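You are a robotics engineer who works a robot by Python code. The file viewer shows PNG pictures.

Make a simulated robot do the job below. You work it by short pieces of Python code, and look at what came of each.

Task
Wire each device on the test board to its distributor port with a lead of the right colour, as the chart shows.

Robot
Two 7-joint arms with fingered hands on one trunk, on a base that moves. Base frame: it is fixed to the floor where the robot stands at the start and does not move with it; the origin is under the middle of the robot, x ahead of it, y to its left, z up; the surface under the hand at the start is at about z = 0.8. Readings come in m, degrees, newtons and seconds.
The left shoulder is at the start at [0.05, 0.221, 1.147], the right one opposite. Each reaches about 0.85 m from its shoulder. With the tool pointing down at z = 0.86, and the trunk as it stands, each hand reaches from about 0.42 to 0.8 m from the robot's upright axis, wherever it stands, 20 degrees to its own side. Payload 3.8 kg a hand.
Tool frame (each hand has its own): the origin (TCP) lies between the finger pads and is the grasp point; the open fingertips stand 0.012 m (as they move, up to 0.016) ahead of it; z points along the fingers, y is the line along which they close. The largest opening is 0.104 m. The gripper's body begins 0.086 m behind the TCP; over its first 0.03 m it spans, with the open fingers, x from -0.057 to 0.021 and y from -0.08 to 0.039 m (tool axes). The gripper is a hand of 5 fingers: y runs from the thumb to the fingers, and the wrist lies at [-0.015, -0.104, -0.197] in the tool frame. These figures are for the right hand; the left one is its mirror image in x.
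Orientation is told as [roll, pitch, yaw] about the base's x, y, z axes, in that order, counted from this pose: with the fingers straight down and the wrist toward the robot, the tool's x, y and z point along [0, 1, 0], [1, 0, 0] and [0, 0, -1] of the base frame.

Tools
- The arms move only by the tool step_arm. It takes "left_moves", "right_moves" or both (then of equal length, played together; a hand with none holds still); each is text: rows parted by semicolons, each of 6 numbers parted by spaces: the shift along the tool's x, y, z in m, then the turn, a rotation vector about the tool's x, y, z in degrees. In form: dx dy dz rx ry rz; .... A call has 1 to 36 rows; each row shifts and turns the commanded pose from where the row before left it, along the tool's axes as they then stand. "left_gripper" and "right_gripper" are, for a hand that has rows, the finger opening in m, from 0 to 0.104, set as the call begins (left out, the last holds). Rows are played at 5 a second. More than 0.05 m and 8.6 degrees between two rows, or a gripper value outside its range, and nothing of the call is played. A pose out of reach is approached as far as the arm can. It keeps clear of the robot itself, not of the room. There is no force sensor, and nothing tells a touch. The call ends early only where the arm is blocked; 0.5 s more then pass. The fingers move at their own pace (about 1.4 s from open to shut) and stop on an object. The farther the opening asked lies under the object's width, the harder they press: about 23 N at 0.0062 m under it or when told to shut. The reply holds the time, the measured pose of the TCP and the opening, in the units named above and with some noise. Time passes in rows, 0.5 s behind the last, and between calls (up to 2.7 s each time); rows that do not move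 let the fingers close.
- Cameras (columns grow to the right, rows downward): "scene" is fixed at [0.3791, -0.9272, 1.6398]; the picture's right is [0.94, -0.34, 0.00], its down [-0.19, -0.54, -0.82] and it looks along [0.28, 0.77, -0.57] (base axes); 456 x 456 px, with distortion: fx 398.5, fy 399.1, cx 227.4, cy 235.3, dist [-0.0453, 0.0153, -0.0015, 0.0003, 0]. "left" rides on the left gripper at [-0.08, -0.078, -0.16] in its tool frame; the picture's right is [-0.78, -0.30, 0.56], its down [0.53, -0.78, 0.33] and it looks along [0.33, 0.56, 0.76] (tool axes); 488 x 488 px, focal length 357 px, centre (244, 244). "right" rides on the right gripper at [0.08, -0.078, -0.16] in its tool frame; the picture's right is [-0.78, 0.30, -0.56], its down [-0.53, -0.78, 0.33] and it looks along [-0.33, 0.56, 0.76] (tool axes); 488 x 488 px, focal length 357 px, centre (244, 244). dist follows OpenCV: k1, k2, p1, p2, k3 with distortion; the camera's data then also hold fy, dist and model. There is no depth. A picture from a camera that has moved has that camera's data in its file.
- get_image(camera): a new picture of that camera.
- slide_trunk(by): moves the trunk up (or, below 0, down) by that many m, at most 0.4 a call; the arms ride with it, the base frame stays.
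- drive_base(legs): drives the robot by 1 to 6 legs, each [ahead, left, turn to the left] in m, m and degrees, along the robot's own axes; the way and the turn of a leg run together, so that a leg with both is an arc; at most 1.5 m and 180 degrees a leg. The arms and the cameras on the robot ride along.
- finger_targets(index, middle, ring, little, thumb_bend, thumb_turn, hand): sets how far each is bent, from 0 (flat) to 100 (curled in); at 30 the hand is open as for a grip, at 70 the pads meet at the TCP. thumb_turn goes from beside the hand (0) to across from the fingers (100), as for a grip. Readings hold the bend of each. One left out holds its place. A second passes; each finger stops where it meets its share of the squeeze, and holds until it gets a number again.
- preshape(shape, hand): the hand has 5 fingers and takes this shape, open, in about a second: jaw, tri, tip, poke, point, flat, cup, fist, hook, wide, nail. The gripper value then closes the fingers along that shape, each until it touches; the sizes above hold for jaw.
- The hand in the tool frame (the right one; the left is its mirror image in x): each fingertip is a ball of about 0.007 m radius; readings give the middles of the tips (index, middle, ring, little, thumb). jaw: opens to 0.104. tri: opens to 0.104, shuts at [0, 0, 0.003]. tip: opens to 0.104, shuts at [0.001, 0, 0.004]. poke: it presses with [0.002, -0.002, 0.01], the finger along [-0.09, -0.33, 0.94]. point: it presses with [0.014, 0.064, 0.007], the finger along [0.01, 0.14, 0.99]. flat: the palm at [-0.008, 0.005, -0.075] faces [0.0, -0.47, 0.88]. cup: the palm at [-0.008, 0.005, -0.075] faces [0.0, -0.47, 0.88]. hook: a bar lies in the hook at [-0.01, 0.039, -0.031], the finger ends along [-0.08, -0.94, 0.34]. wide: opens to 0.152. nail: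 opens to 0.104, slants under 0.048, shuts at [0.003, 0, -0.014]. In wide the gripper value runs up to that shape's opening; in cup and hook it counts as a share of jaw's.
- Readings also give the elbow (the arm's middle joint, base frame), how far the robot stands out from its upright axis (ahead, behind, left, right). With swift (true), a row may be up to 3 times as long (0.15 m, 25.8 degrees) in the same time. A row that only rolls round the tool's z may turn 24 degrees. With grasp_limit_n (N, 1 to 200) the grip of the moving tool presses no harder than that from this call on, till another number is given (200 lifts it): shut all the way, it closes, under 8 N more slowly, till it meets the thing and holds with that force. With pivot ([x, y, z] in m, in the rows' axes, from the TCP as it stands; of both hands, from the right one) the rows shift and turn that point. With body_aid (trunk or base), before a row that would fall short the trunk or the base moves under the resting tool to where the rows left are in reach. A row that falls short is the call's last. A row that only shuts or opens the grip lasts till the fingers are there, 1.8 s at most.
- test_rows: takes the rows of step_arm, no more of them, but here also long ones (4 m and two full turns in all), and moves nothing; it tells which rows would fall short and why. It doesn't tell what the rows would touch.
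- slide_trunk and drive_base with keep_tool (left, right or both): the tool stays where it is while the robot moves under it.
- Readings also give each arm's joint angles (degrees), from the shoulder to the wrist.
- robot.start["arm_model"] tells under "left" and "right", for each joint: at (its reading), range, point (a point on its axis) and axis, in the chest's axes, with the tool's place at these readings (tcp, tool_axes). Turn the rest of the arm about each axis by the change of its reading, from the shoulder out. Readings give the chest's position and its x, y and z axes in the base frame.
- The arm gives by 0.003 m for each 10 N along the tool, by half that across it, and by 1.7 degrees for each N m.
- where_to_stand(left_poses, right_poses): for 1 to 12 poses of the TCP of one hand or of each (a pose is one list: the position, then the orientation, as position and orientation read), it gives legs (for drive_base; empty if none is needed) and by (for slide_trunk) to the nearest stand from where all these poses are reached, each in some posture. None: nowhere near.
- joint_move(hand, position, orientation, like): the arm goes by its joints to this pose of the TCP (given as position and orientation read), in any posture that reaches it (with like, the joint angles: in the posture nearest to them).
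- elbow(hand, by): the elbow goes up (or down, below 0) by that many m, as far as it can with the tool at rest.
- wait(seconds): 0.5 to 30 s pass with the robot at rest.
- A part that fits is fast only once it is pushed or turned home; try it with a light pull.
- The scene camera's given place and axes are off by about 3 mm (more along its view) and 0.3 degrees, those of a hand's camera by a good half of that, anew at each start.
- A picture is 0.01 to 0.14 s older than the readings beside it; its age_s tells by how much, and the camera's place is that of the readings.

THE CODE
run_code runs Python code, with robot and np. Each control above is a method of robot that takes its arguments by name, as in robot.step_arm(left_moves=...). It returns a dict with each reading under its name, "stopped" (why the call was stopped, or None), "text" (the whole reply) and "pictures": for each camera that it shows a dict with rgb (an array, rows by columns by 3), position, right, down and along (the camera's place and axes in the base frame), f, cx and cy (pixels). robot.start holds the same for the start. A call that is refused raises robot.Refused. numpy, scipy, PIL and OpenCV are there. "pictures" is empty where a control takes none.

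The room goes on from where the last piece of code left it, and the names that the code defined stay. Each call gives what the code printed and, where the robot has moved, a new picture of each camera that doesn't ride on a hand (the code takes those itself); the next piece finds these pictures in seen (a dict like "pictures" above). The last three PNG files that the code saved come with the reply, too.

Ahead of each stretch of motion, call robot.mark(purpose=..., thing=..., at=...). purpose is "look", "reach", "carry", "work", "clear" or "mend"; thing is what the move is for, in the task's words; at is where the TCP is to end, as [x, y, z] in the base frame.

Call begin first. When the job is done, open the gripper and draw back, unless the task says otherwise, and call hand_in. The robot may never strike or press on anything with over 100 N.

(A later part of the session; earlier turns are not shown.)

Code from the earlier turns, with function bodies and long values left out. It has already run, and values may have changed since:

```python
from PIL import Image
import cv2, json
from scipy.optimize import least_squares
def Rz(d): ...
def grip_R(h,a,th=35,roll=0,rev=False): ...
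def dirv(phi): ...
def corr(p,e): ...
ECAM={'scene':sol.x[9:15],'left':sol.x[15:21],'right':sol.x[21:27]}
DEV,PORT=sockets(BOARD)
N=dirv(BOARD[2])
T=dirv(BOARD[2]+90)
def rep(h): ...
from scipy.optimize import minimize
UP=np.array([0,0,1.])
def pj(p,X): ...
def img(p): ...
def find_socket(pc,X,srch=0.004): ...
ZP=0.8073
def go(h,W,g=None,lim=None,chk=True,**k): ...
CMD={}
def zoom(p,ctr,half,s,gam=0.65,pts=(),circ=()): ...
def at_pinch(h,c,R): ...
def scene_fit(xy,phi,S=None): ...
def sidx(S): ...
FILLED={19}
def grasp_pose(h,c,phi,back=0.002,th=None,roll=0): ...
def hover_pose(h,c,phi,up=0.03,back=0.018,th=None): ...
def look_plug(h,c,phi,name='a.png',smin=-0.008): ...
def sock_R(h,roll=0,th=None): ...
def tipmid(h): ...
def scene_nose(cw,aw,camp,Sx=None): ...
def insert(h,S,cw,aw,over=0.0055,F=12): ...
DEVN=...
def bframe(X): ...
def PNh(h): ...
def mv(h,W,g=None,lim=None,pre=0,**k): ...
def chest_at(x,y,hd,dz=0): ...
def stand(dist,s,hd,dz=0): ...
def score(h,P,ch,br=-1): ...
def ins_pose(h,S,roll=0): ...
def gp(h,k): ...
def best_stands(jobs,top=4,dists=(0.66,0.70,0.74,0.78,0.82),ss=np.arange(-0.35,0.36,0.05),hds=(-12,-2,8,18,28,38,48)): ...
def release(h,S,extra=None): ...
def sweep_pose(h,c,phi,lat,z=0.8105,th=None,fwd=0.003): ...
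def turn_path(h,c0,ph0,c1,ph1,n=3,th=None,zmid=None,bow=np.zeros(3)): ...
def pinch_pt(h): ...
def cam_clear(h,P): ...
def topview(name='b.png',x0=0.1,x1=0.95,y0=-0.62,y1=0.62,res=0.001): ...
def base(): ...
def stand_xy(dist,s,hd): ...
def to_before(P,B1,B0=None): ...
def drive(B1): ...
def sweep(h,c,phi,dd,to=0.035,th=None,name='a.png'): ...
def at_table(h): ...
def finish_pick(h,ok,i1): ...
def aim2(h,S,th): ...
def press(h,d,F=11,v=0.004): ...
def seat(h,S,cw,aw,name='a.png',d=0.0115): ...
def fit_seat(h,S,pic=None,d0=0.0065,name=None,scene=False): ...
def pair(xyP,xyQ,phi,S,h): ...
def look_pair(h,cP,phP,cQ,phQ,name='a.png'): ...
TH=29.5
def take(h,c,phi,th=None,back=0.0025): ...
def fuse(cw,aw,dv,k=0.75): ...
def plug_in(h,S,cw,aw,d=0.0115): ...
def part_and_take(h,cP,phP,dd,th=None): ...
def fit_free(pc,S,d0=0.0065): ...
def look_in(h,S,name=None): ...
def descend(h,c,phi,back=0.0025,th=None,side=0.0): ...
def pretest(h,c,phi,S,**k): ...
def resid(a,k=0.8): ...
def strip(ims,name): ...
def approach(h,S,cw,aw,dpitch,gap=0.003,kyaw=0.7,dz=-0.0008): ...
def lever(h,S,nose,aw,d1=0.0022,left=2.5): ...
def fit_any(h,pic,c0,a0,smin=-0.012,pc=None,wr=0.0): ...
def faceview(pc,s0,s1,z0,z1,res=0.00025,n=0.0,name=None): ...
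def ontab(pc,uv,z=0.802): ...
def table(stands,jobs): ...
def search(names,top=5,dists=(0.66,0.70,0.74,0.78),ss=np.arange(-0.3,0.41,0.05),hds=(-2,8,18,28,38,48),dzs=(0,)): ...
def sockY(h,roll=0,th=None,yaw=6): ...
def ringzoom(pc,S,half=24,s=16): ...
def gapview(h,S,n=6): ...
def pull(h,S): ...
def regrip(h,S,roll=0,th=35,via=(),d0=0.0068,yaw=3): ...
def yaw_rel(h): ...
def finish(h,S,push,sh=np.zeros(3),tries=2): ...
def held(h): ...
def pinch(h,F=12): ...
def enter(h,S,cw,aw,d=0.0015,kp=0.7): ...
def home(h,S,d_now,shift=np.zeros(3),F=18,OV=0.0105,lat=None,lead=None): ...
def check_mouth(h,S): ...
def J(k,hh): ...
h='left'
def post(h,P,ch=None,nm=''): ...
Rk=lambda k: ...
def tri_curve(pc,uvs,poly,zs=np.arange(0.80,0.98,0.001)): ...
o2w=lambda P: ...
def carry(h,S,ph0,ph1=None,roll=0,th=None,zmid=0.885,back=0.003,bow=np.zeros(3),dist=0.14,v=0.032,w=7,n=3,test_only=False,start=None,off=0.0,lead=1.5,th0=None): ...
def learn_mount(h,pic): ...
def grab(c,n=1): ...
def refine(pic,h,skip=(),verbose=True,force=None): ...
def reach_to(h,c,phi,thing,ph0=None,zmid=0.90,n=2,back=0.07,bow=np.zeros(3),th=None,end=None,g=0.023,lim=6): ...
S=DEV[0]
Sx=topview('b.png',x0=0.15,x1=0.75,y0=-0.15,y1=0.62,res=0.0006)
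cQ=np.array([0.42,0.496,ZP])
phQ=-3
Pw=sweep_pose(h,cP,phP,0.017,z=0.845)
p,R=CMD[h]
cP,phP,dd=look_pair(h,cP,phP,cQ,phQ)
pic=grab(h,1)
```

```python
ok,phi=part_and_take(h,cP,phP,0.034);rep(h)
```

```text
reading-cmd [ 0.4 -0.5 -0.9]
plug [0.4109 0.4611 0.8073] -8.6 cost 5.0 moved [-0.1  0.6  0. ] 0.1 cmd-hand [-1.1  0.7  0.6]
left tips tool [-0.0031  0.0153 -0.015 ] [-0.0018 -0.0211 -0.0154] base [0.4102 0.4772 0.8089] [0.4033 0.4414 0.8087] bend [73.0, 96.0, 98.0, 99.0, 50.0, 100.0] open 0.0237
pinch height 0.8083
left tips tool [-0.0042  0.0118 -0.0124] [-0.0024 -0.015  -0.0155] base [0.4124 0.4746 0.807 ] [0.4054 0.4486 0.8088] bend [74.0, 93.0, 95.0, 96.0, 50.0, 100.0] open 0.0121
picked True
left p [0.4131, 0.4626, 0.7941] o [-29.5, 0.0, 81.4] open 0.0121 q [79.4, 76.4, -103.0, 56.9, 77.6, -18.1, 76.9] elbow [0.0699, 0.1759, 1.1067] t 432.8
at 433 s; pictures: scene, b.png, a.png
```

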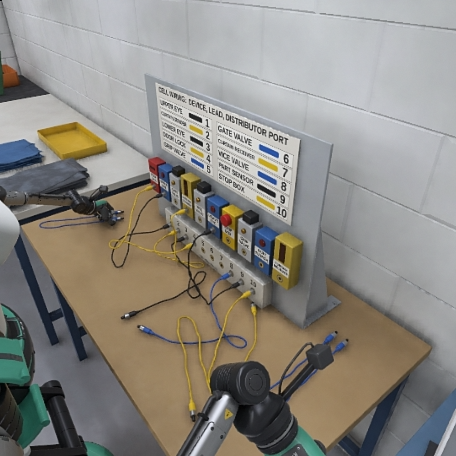

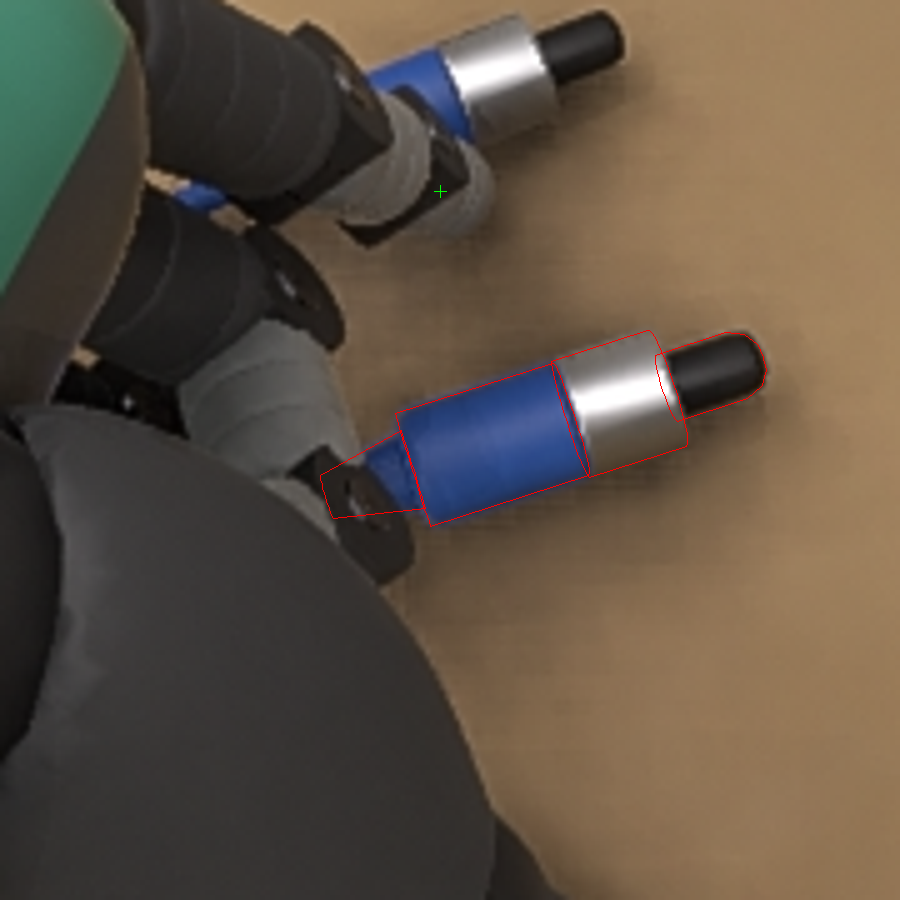

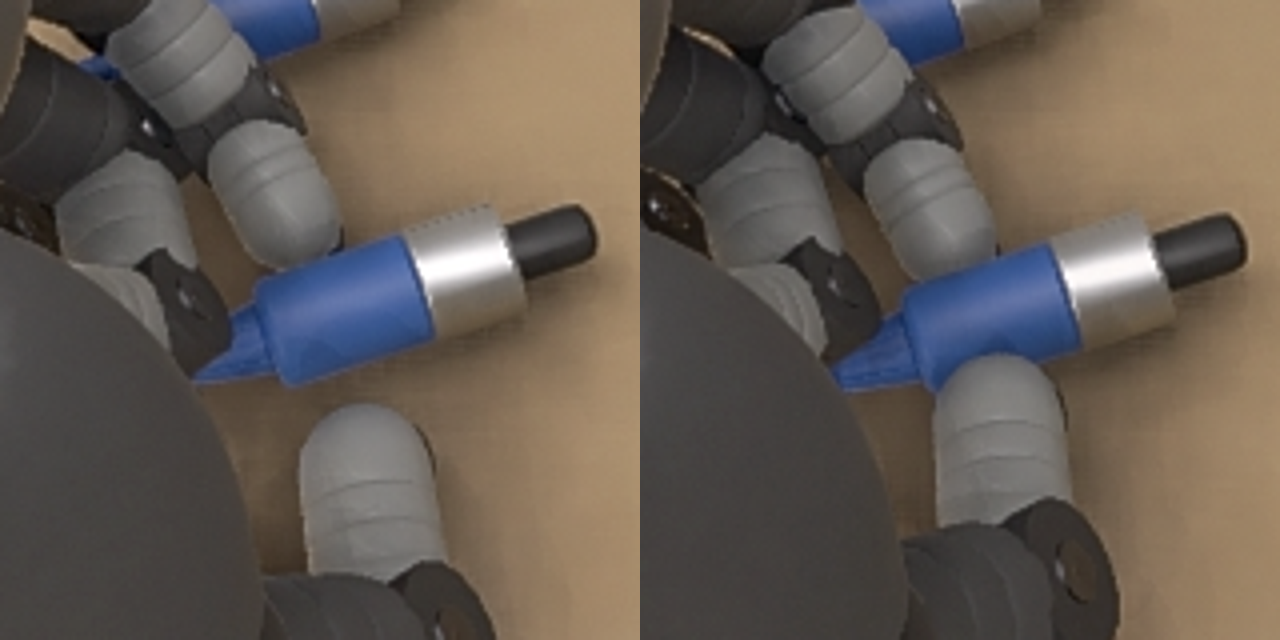

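```python
S=DEV[2];print(DEVN[2])
ok=carry(h,S,phi,th=29.5,zmid=0.94,dist=0.14,n=2,bow=-N*0.04)
if ok: cw,aw,pic,dv=aim2(h,S,29.5);Image.fromarray(pic['rgb']).resize((976,976),Image.BICUBIC).save('b.png')
```

```text
GATE VALVE
test left 18 every row is in reach
err [-1.   1.1 -1.1] 0.21
left p [0.5724, 0.2321, 0.9498] o [-29.3, 0.0, 109.8] open 0.0081 q [96.0, 55.8, -92.1, 84.7, 43.3, -88.4, 136.9] elbow [0.1813, 0.1498, 1.1395] t 437.0
left tips tool [-0.003   0.0105 -0.013 ] [-0.0042 -0.0127 -0.0151] base [0.5653 0.2407 0.9626] [0.5732 0.2189 0.965 ] bend [74.0, 100.0, 100.0, 100.0, 50.0, 100.0] open 0.0081
no sockets seen in hand: along,lat,up,pitch,yaw [ 2.63 -0.57 -2.04 -3.43 -3.47] cost 8.56 nose tool [-0.0351 -0.0033  0.0037]
target seen False nose rel (n,left,up) [-10.6  -0.8  -1.4] axis left,up [-2.   3.3] hand-cmd [-0.6  0.8 -1.2]
scene: blob off px [ 0.18 -0.22] -> along ray mm -0.88 J 0.15
at 437 s; pictures: scene, c.png, b.png
```

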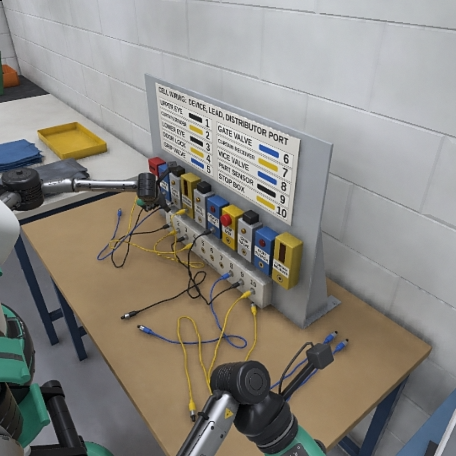

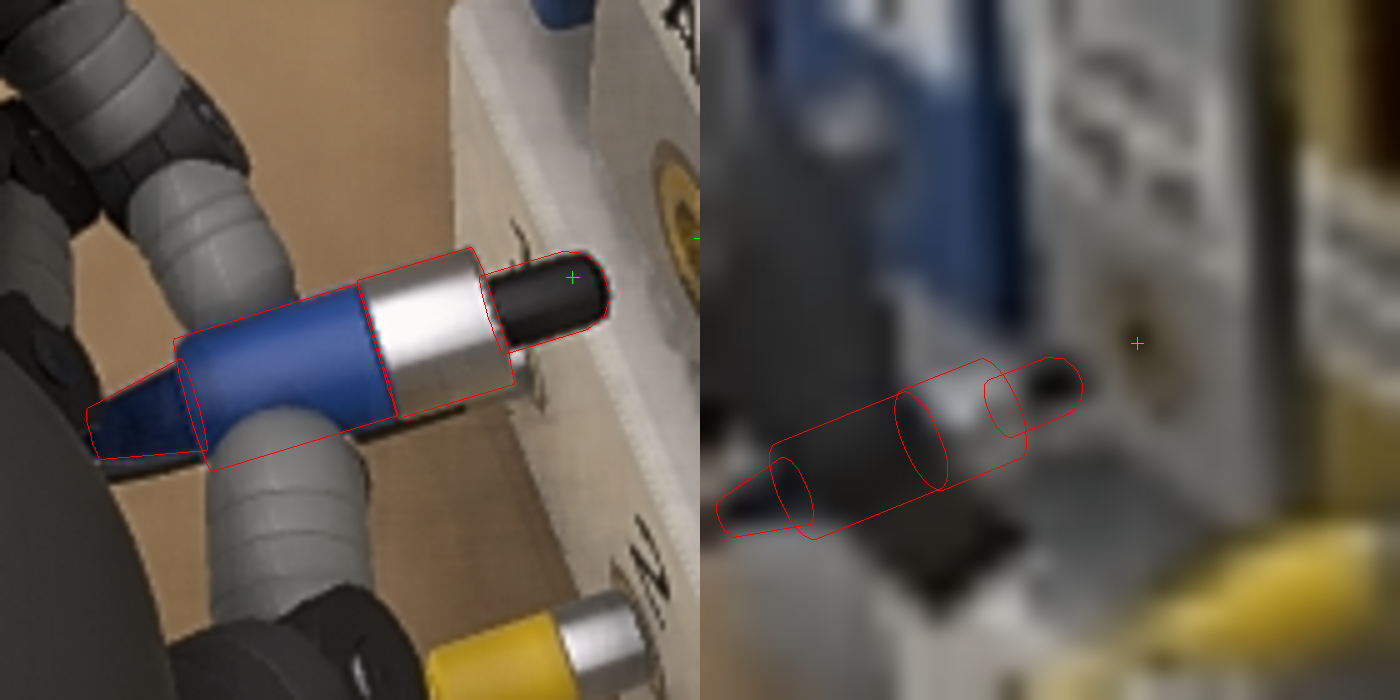

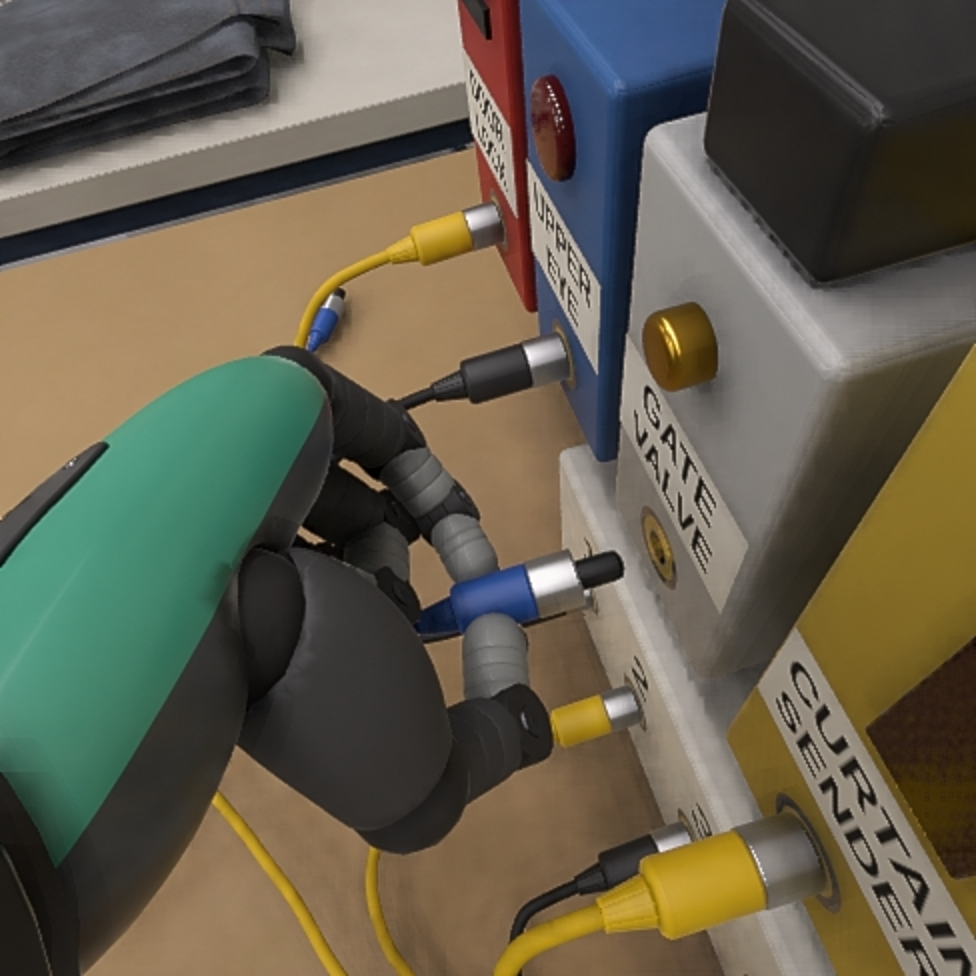

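```python
def find_ring(pc,X):
    H,W=pc['rgb'].shape[:2];uv=pj(pc,X+np.array([T*0.011,-T*0.011,UP*0.011,-UP*0.011]))
    if (X-pc['position'])@pc['along']<0.03 or uv.min()<1 or uv[:,0].max()>W-2 or uv[:,1].max()>H-2: return None
    v=X-pc['position'];v/=np.linalg.norm(v)
    if v@N<0.11: return None
    an=np.linspace(0,2*np.pi,32,endpoint=False);cir=np.outer(np.cos(an),T)+np.outer(np.sin(an),UP)
    A=img(pc).astype(np.float32);Y=(A[...,0]+A[...,1]*0.6-1.6*A[...,2])
    U=[pj(pc,X+cir*r) for r in (0.0056,0.0070,0.0093,0.0025)]
    def val(u,d): return cv2.remap(Y,(u[:,0]+d[0]).astype(np.float32)[None],(u[:,1]+d[1]).astype(np.float32)[None],cv2.INTER_LINEAR)[0]
    def sc(d):
        a,b,c,e=[val(u,d) for u in U];return -(a.mean()+b.mean()-1.6*c.mean()-0.4*e.mean())+0.5*(a.std()+b.std())
    d0=min(((a,b) for a in np.arange(-7,7.1,1) for b in np.arange(-7,7.1,1)),key=sc)
    s=minimize(sc,np.array(d0,float),method='Nelder-Mead',options=dict(xatol=.02,fatol=.02,initial_simplex=np.array(d0)+np.array([[0,0],[.6,0],[0,.6]])))
    return dict(uv=pj(pc,X)[0]+s.x,d=s.x,con=-s.fun)
def refine(pic,h,skip=(),verbose=True,force=None):
    pc=corr(pic,ECAM[h]);X=np.vstack([DEV,PORT]);o={}
    for k in range(20):
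        if k in skip or np.linalg.norm(X[k]-pc['position'])>0.33: continue
        for dn in (0,-0.0017,0.0017,-0.0034,0.0034):
            f=find_socket(pc,X[k]+N*dn,0.004)
            if f is None: break
            if f['con']>25 and f['asym']<(0.3 if k==force else 0.2)*f['con'] and np.abs(f['d']).max()<0.006:o[k]=f['uv'];break
        if k==force and k not in o:
            f=find_ring(pc,X[k])
            if f is not None:
                print('ring',np.round(f['d'],2),round(f['con']))
                if f['con']>25:o[k]=f['uv']
    if not o:
        print('no sockets seen',end=' ');return pc,o
    ks=list(o);UV=np.array([o[k] for k in ks]);sg=np.array([0.25+0.1e-3*357/np.linalg.norm(X[k]-pc['position']) for k in ks])[:,None]
    s=least_squares(lambda e:np.r_[((pj(corr(pc,e*1e-3),X[ks])-UV)/sg).ravel(),e/np.array([.9,.9,.9,1.8,1.8,1.8])],np.zeros(6),loss='soft_l1')
    if verbose: print('sockets',ks,'cam fix',np.round(s.x,1),'res',np.round(pj(corr(pc,s.x*1e-3),X[ks])-UV,1).tolist())
    return corr(pc,s.x*1e-3),o
cw,aw,pic,dv=aim2(h,S,29.5)
pc,o=refine(pic,h,skip=FILLED,force=sidx(S));strip([zoom(pc,S,30,10,gam=0.8,pts=[S],circ=[(S,0.0105)])],'a.png')
```

```text
ring [-0.88  0.92] 48
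sockets [2] cam fix [ 0.4 -0.4 -0.1 -0.3 -0.3  0.1] res [[0.0, -0.0]]
in hand: along,lat,up,pitch,yaw [ 2.63 -0.46 -2.16 -3.25 -3.58] cost 8.97 nose tool [-0.035  -0.0033  0.0039]
target seen True nose rel (n,left,up) [-10.1  -0.5  -1.4] axis left,up [-2.1  3.1] hand-cmd [-0.  1. -1.]
scene: blob off px [ 0.09 -0.13] -> along ray mm -0.6 J 0.15
ring [-0.88  0.92] 48
sockets [2] cam fix [ 0.4 -0.4 -0.1 -0.3 -0.3  0.1] res [[0.0, -0.0]]
at 437 s; pictures: c.png, a.png
```

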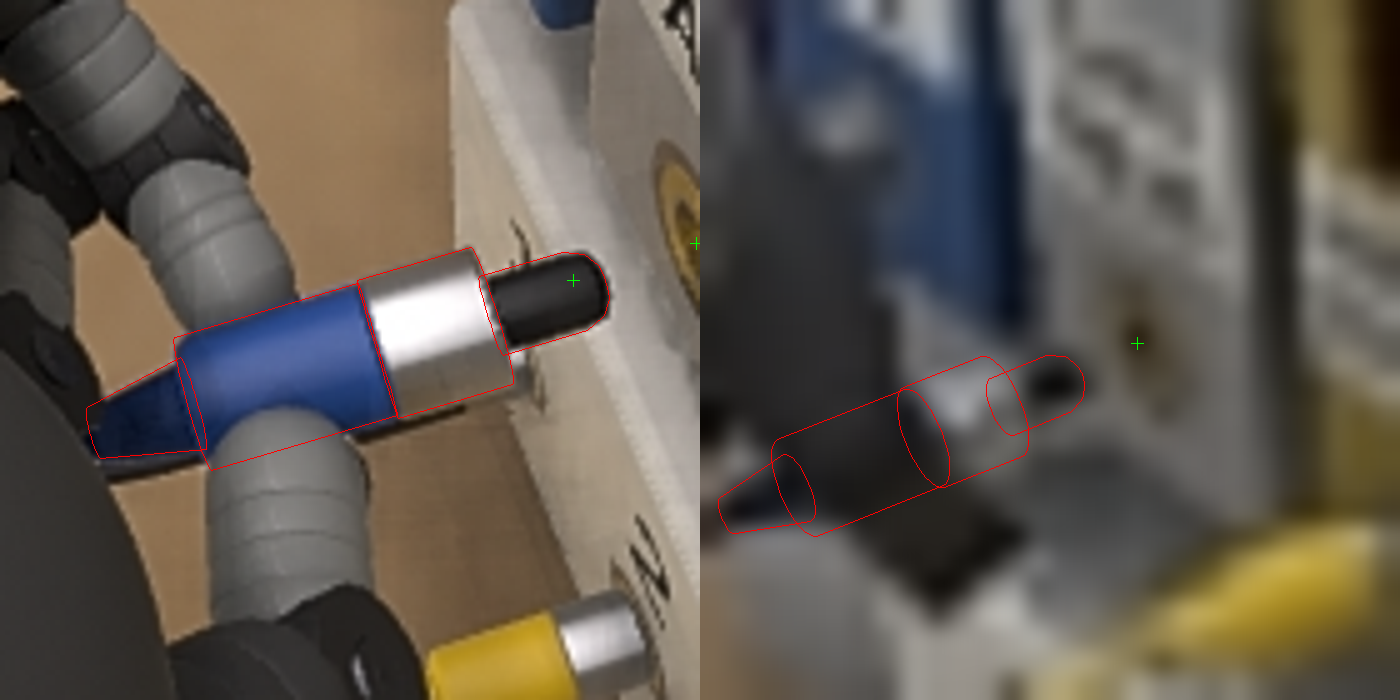

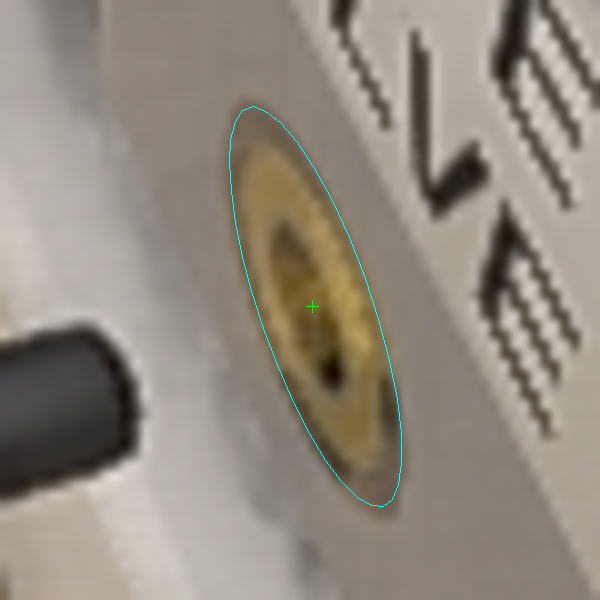

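```python
cw,aw=fuse(cw,aw,dv*0.5)
a2,d=enter(h,S,cw,aw)
```

```text
pitch share 0.7 lead 3.3 axis after [-0.5  1. ] camera at seat [-0.0036 -0.1058  1.139 ]
no sockets seen lag 0.7 tipmid [-35.5   0.2   1.6] open 0.0082 no sockets seen depth 1.5 yaw,pitch [-1.9  4.7] lat -0.2 cost 9.5 tipmid-centre [-3.2 -0.6  4.2] nsock 0
no sockets seen
at 438 s; pictures: scene, a.png
```

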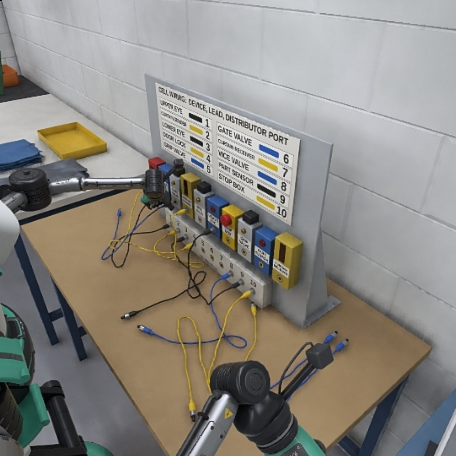

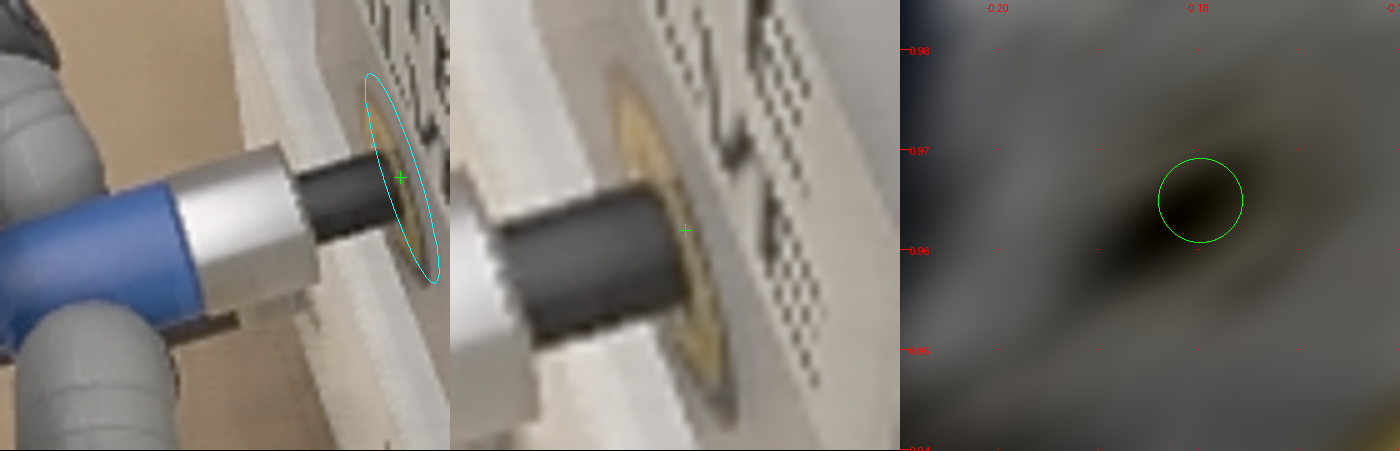

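```python
ok=home(h,S,0.002,UP*0.0004,OV=0.0105)
```

```text
thumb lead 3.3 -> 3.3 lateral step 1.2 up 0.4
no sockets seen lag 5.7 tipmid [-22.3  -0.4   1.4] open 0.008 no sockets seen depth 11.7 yaw,pitch [0.9 3.9] lat -0.3 cost 9.5 tipmid-centre [0.  0.2 3. ] nsock 0
   cmd pinch [-15.6  -1.7   3.1] index ahead 2.8
no sockets seen lag -1.8 tipmid [-25.5   0.2   2.6] open 0.0081 no sockets seen depth 10.4 yaw,pitch [1.1 1. ] lat 0.2 cost 8.6 tipmid-centre [-2.   0.4  3. ] nsock 0
HOME camera [-0.0055 -0.1054  1.1391]
at 442 s; pictures: scene, a.png
```

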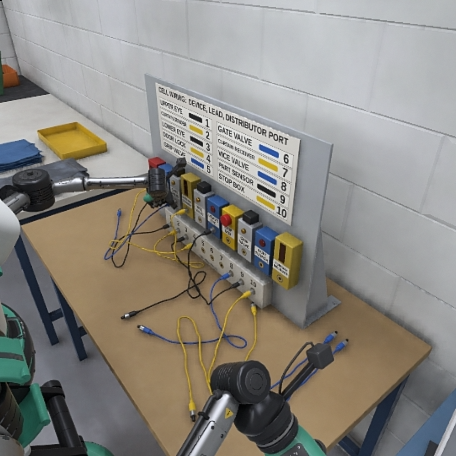

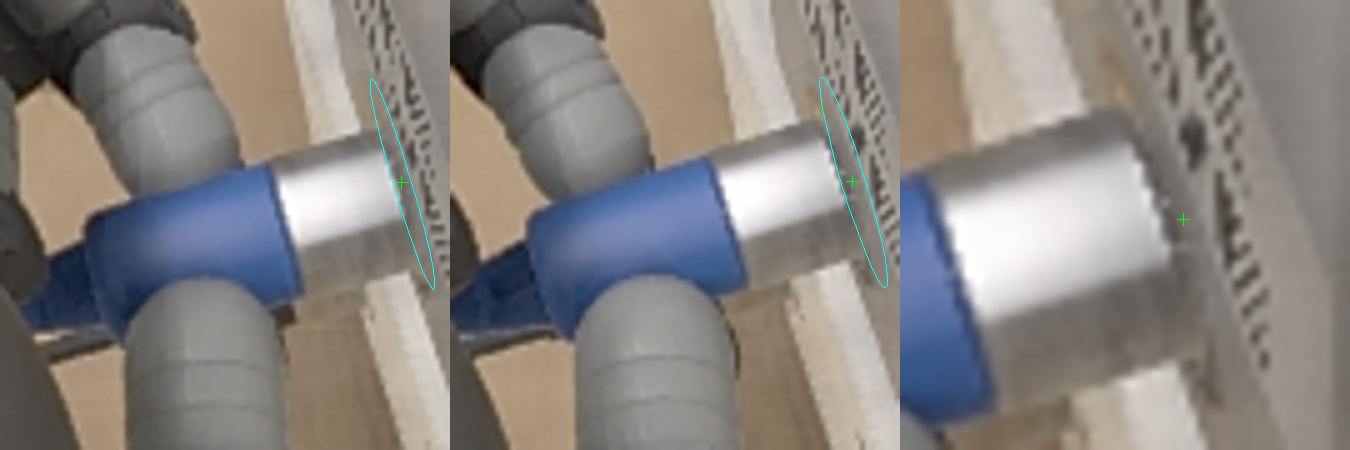

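```python
release(h,S)
Sx=topview('b.png',x0=0.15,x1=0.75,y0=-0.15,y1=0.62,res=0.0006)
pic=grab(h,3);Image.fromarray(pic['rgb']).resize((976,976),Image.BICUBIC).save('a.png')
c,phi,v=scene_fit([0.41,0.505],70,Sx);print(c,phi,v);rep(h)
post(h,grasp_pose(h,c,phi))
```

```text
[0.3991 0.4968 0.8073] 69.58466784689583 0.029482878371330713
left p [0.5725, 0.2327, 0.9933] o [-27.2, 0.0, 111.7] open 0.0199 q [101.4, 54.1, -91.4, 82.4, 46.9, -94.2, 132.7] elbow [0.1885, 0.1457, 1.1539] t 443.8
 left 0
at 444 s; pictures: scene, b.png, a.png
```

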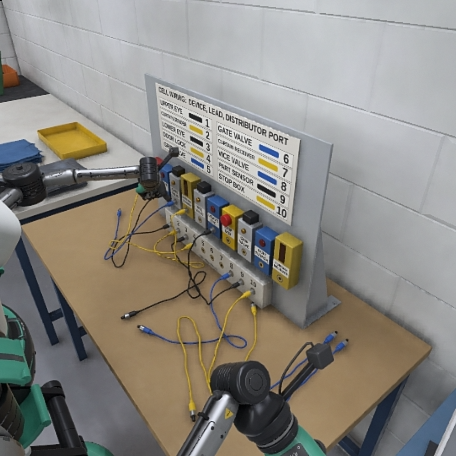

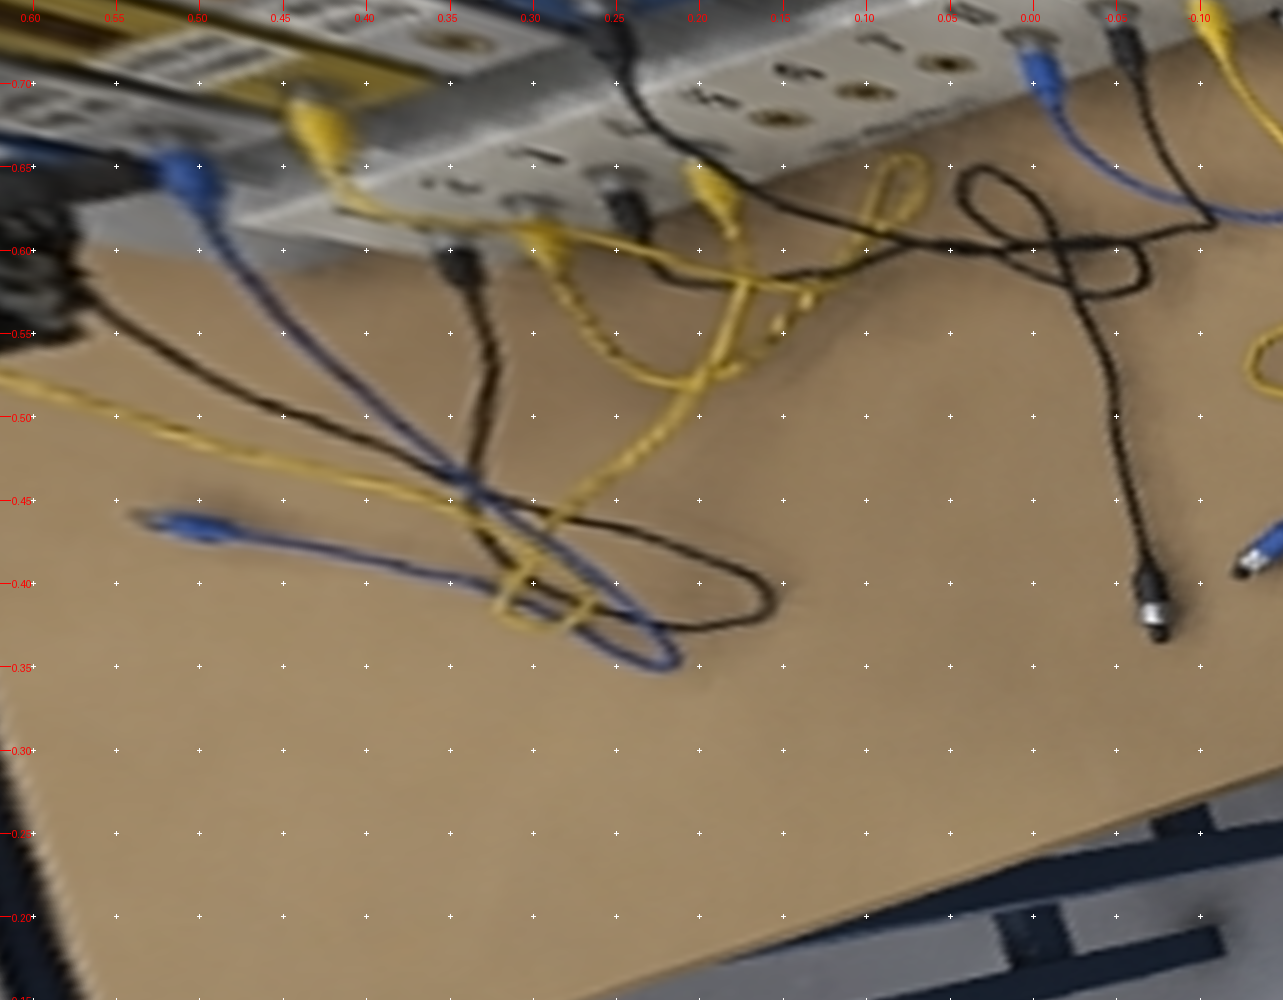

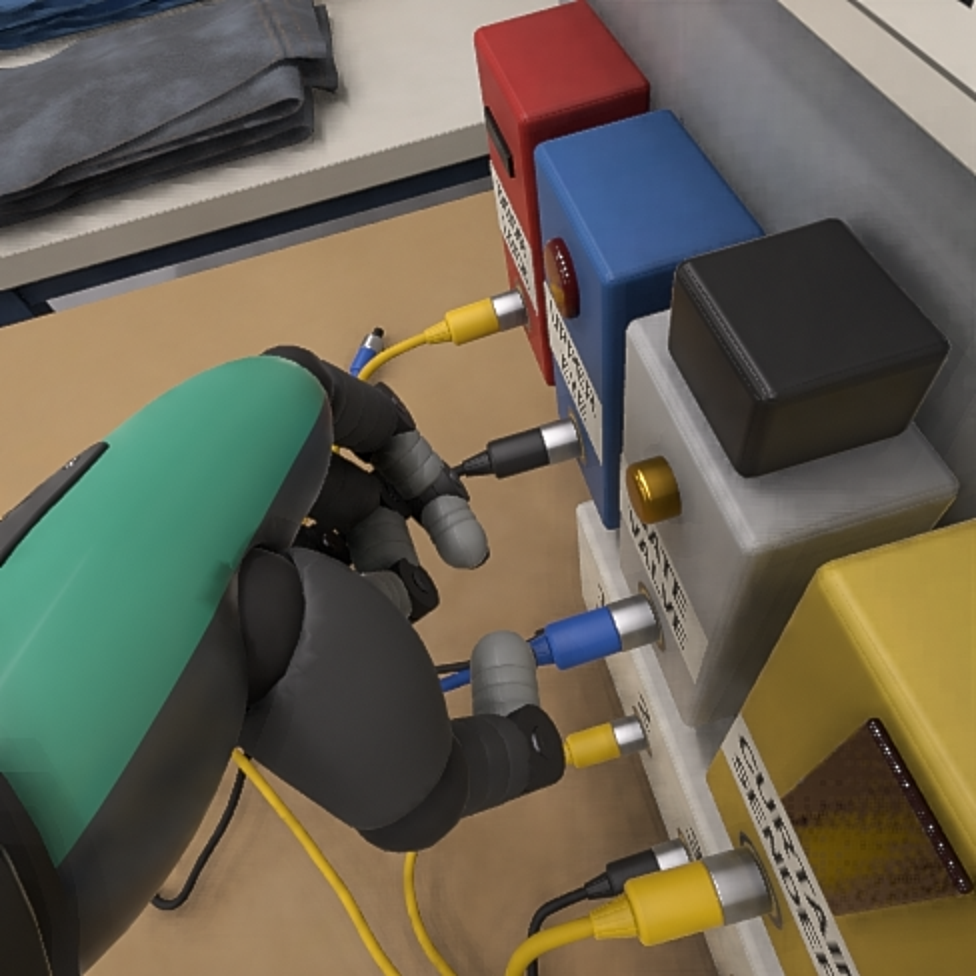

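```python
c,phi,v=scene_fit([0.48,-0.413],-100,Sx);print(c,phi,v)
if abs(phi+100)>15 or np.linalg.norm(c[:2]-[0.48,-0.413])>0.012: c,phi=np.array([0.479,-0.413,ZP]),-100
p0=pinch_pt(h)
robot.mark(purpose='reach',thing='yellow lead for port 7',at=grasp_pose(h,c,phi)[0].tolist())
pts=[(p0-N*0.08-T*0.02,12),(np.array([0.47,0.0,0.985]),-25),(np.array([0.47,-0.2,0.94]),-62),(np.array([0.48,-0.345,0.885]),-92)]
W=[at_pinch(h,q,grip_R(h,dirv(f),th=TH)) for q,f in pts]+[hover_pose(h,c,phi)]
go(h,W,g=0.023,lim=6,v=0.047,w=8.3,blend=0.06)
c,phi,pic=look_plug(h,c,phi);Image.fromarray(pic['rgb']).resize((976,976),Image.BICUBIC).save('b.png')
```

```text
[ 0.4795 -0.4113  0.8073] -99.20328443001172 4.351912517091051
test left 23 every row is in reach
err [1.3 0.9 1.1] 0.25
left p [0.4841, -0.3952, 0.824] o [-29.6, -0.2, -9.1] open 0.0226 q [85.2, 21.3, -104.4, 108.7, 34.4, -42.3, 98.5] elbow [0.2974, 0.0289, 1.0762] t 449.0
plug [ 0.4799 -0.4129  0.8073] -99.8 cost 4.5 moved [ 0.4 -1.6  0. ] -0.6 cmd-hand [-1.8 -0.  -0.5]
at 449 s; pictures: scene, a.png, b.png
```

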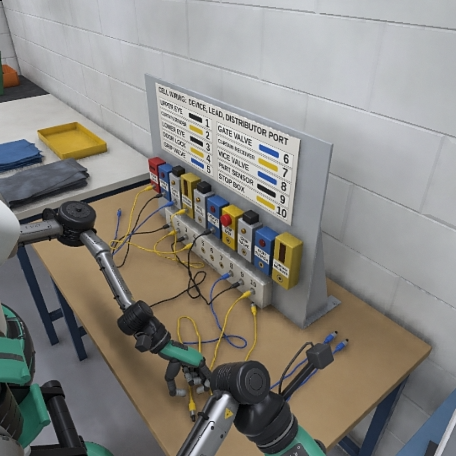

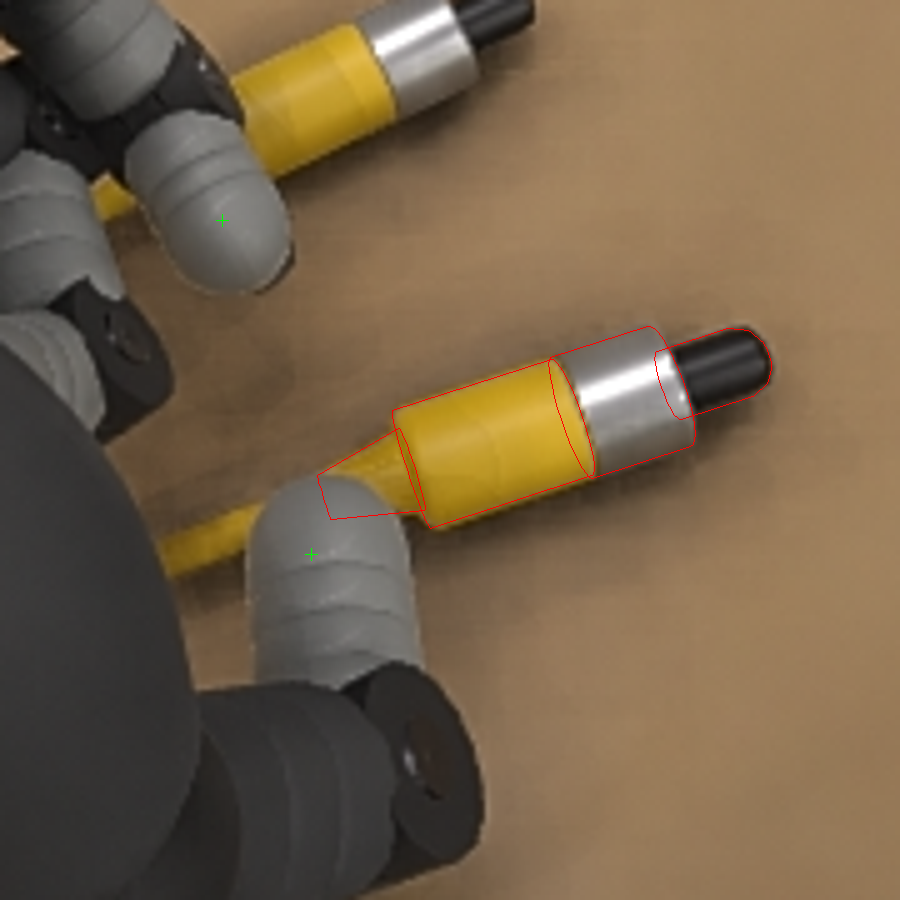

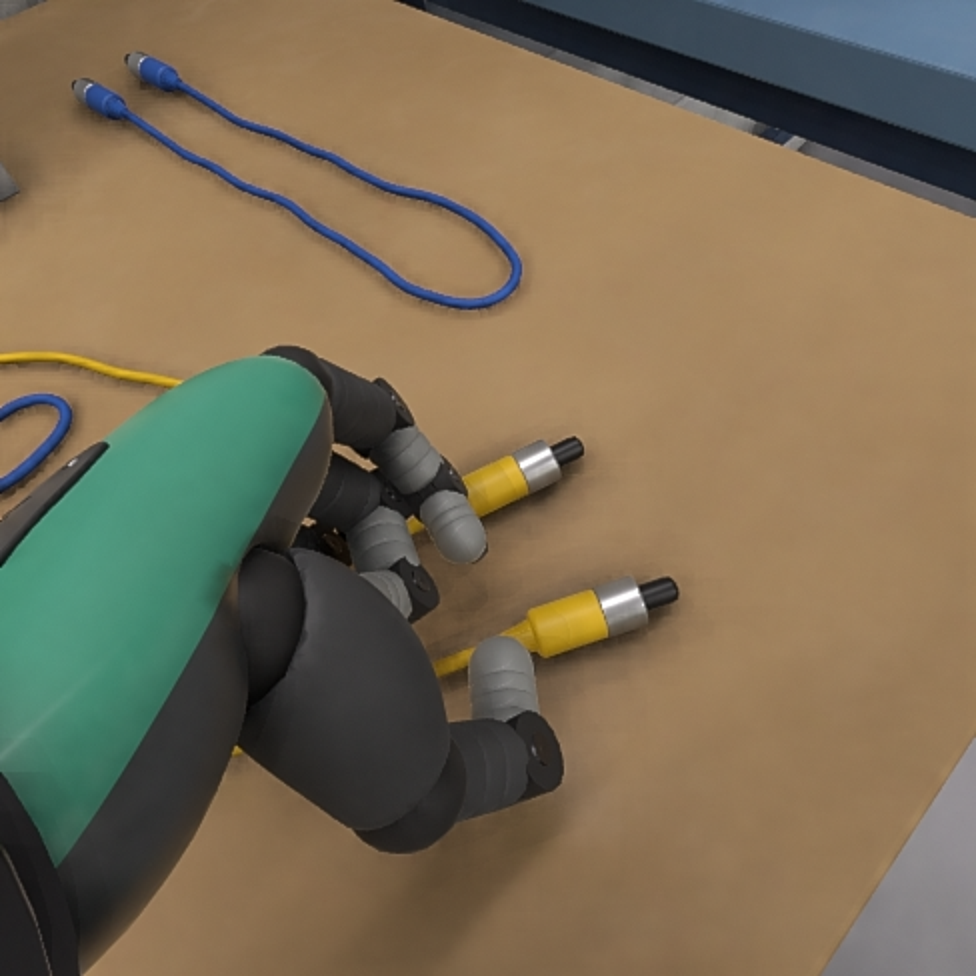

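```python
S=PORT[6]
for nn,tt in ((0.047,30),(0.0355,30),(0.019,34),(0.019,35)): print(nn,tt,cam_clear(h,at_pinch(h,S-N*nn,sockY(h,-5,tt,2.5))))
ok=finish_pick(h,*descend(h,c,phi))
if ok:
    ok=carry(h,S,phi,th=30.5,th0=29.5,zmid=0.89,n=2,off=0.015,roll=-5,bow=-N*0.02)
    if ok: cw,aw,pic,dv=aim2(h,S,29.5);Image.fromarray(pic['rgb']).resize((976,976),Image.BICUBIC).save('b.png')
```

```text
0.047 30 [-0.037   0.1338  1.0279]
0.0355 30 [-0.0255  0.1338  1.0279]
0.019 34 [-0.0211  0.1343  1.0279]
0.019 35 [-0.0241  0.1345  1.0278]
left tips tool [-0.0032  0.0192 -0.0144] [-0.0026 -0.0193 -0.0154] base [ 0.4999 -0.4128  0.808 ] [ 0.4622 -0.4053  0.8086] bend [72.0, 93.0, 95.0, 96.0, 50.0, 100.0] open 0.023
pinch height 0.808
left tips tool [-0.0027  0.0111 -0.0148] [-0.0028 -0.0137 -0.0145] base [ 0.4924 -0.4109  0.8079] [ 0.4679 -0.407   0.8077] bend [74.0, 93.0, 95.0, 96.0, 50.0, 100.0] open 0.0129
picked True
test left 27 every row is in reach
err [-0.1  0.8 -0.1] 0.38
left p [0.6544, -0.0114, 0.8358] o [-30.5, 4.7, 110.1] open 0.0074 q [78.9, 20.5, -83.7, 69.4, 32.8, -96.7, 156.2] elbow [0.2966, 0.0265, 1.0538] t 457.0
left tips tool [-0.0026  0.0101 -0.0127] [-0.0028 -0.0137 -0.0145] base [ 0.6466 -0.0024  0.8472] [ 0.6541 -0.0249  0.8508] bend [74.0, 100.0, 100.0, 100.0, 50.0, 100.0] open 0.0074
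sockets [14, 16] cam fix [ 1.3  0.1 -0.5 -0.2 -0.8 -0.3] res [[0.1, -0.1], [0.0, 0.1]]
in hand: along,lat,up,pitch,yaw [ 3.18 -0.29 -2.34  1.72 -2.29] cost 5.46 nose tool [-0.0335 -0.0027  0.0072]
target seen True nose rel (n,left,up) [-9.  -1.2 -3. ] axis left,up [-0.7 -0.5] hand-cmd [ 0.7 -0.  -0. ]
scene: blob off px [0.1  0.11] -> along ray mm 1.09 J 0.13
at 457 s; pictures: scene, a.png, c.png, b.png
```

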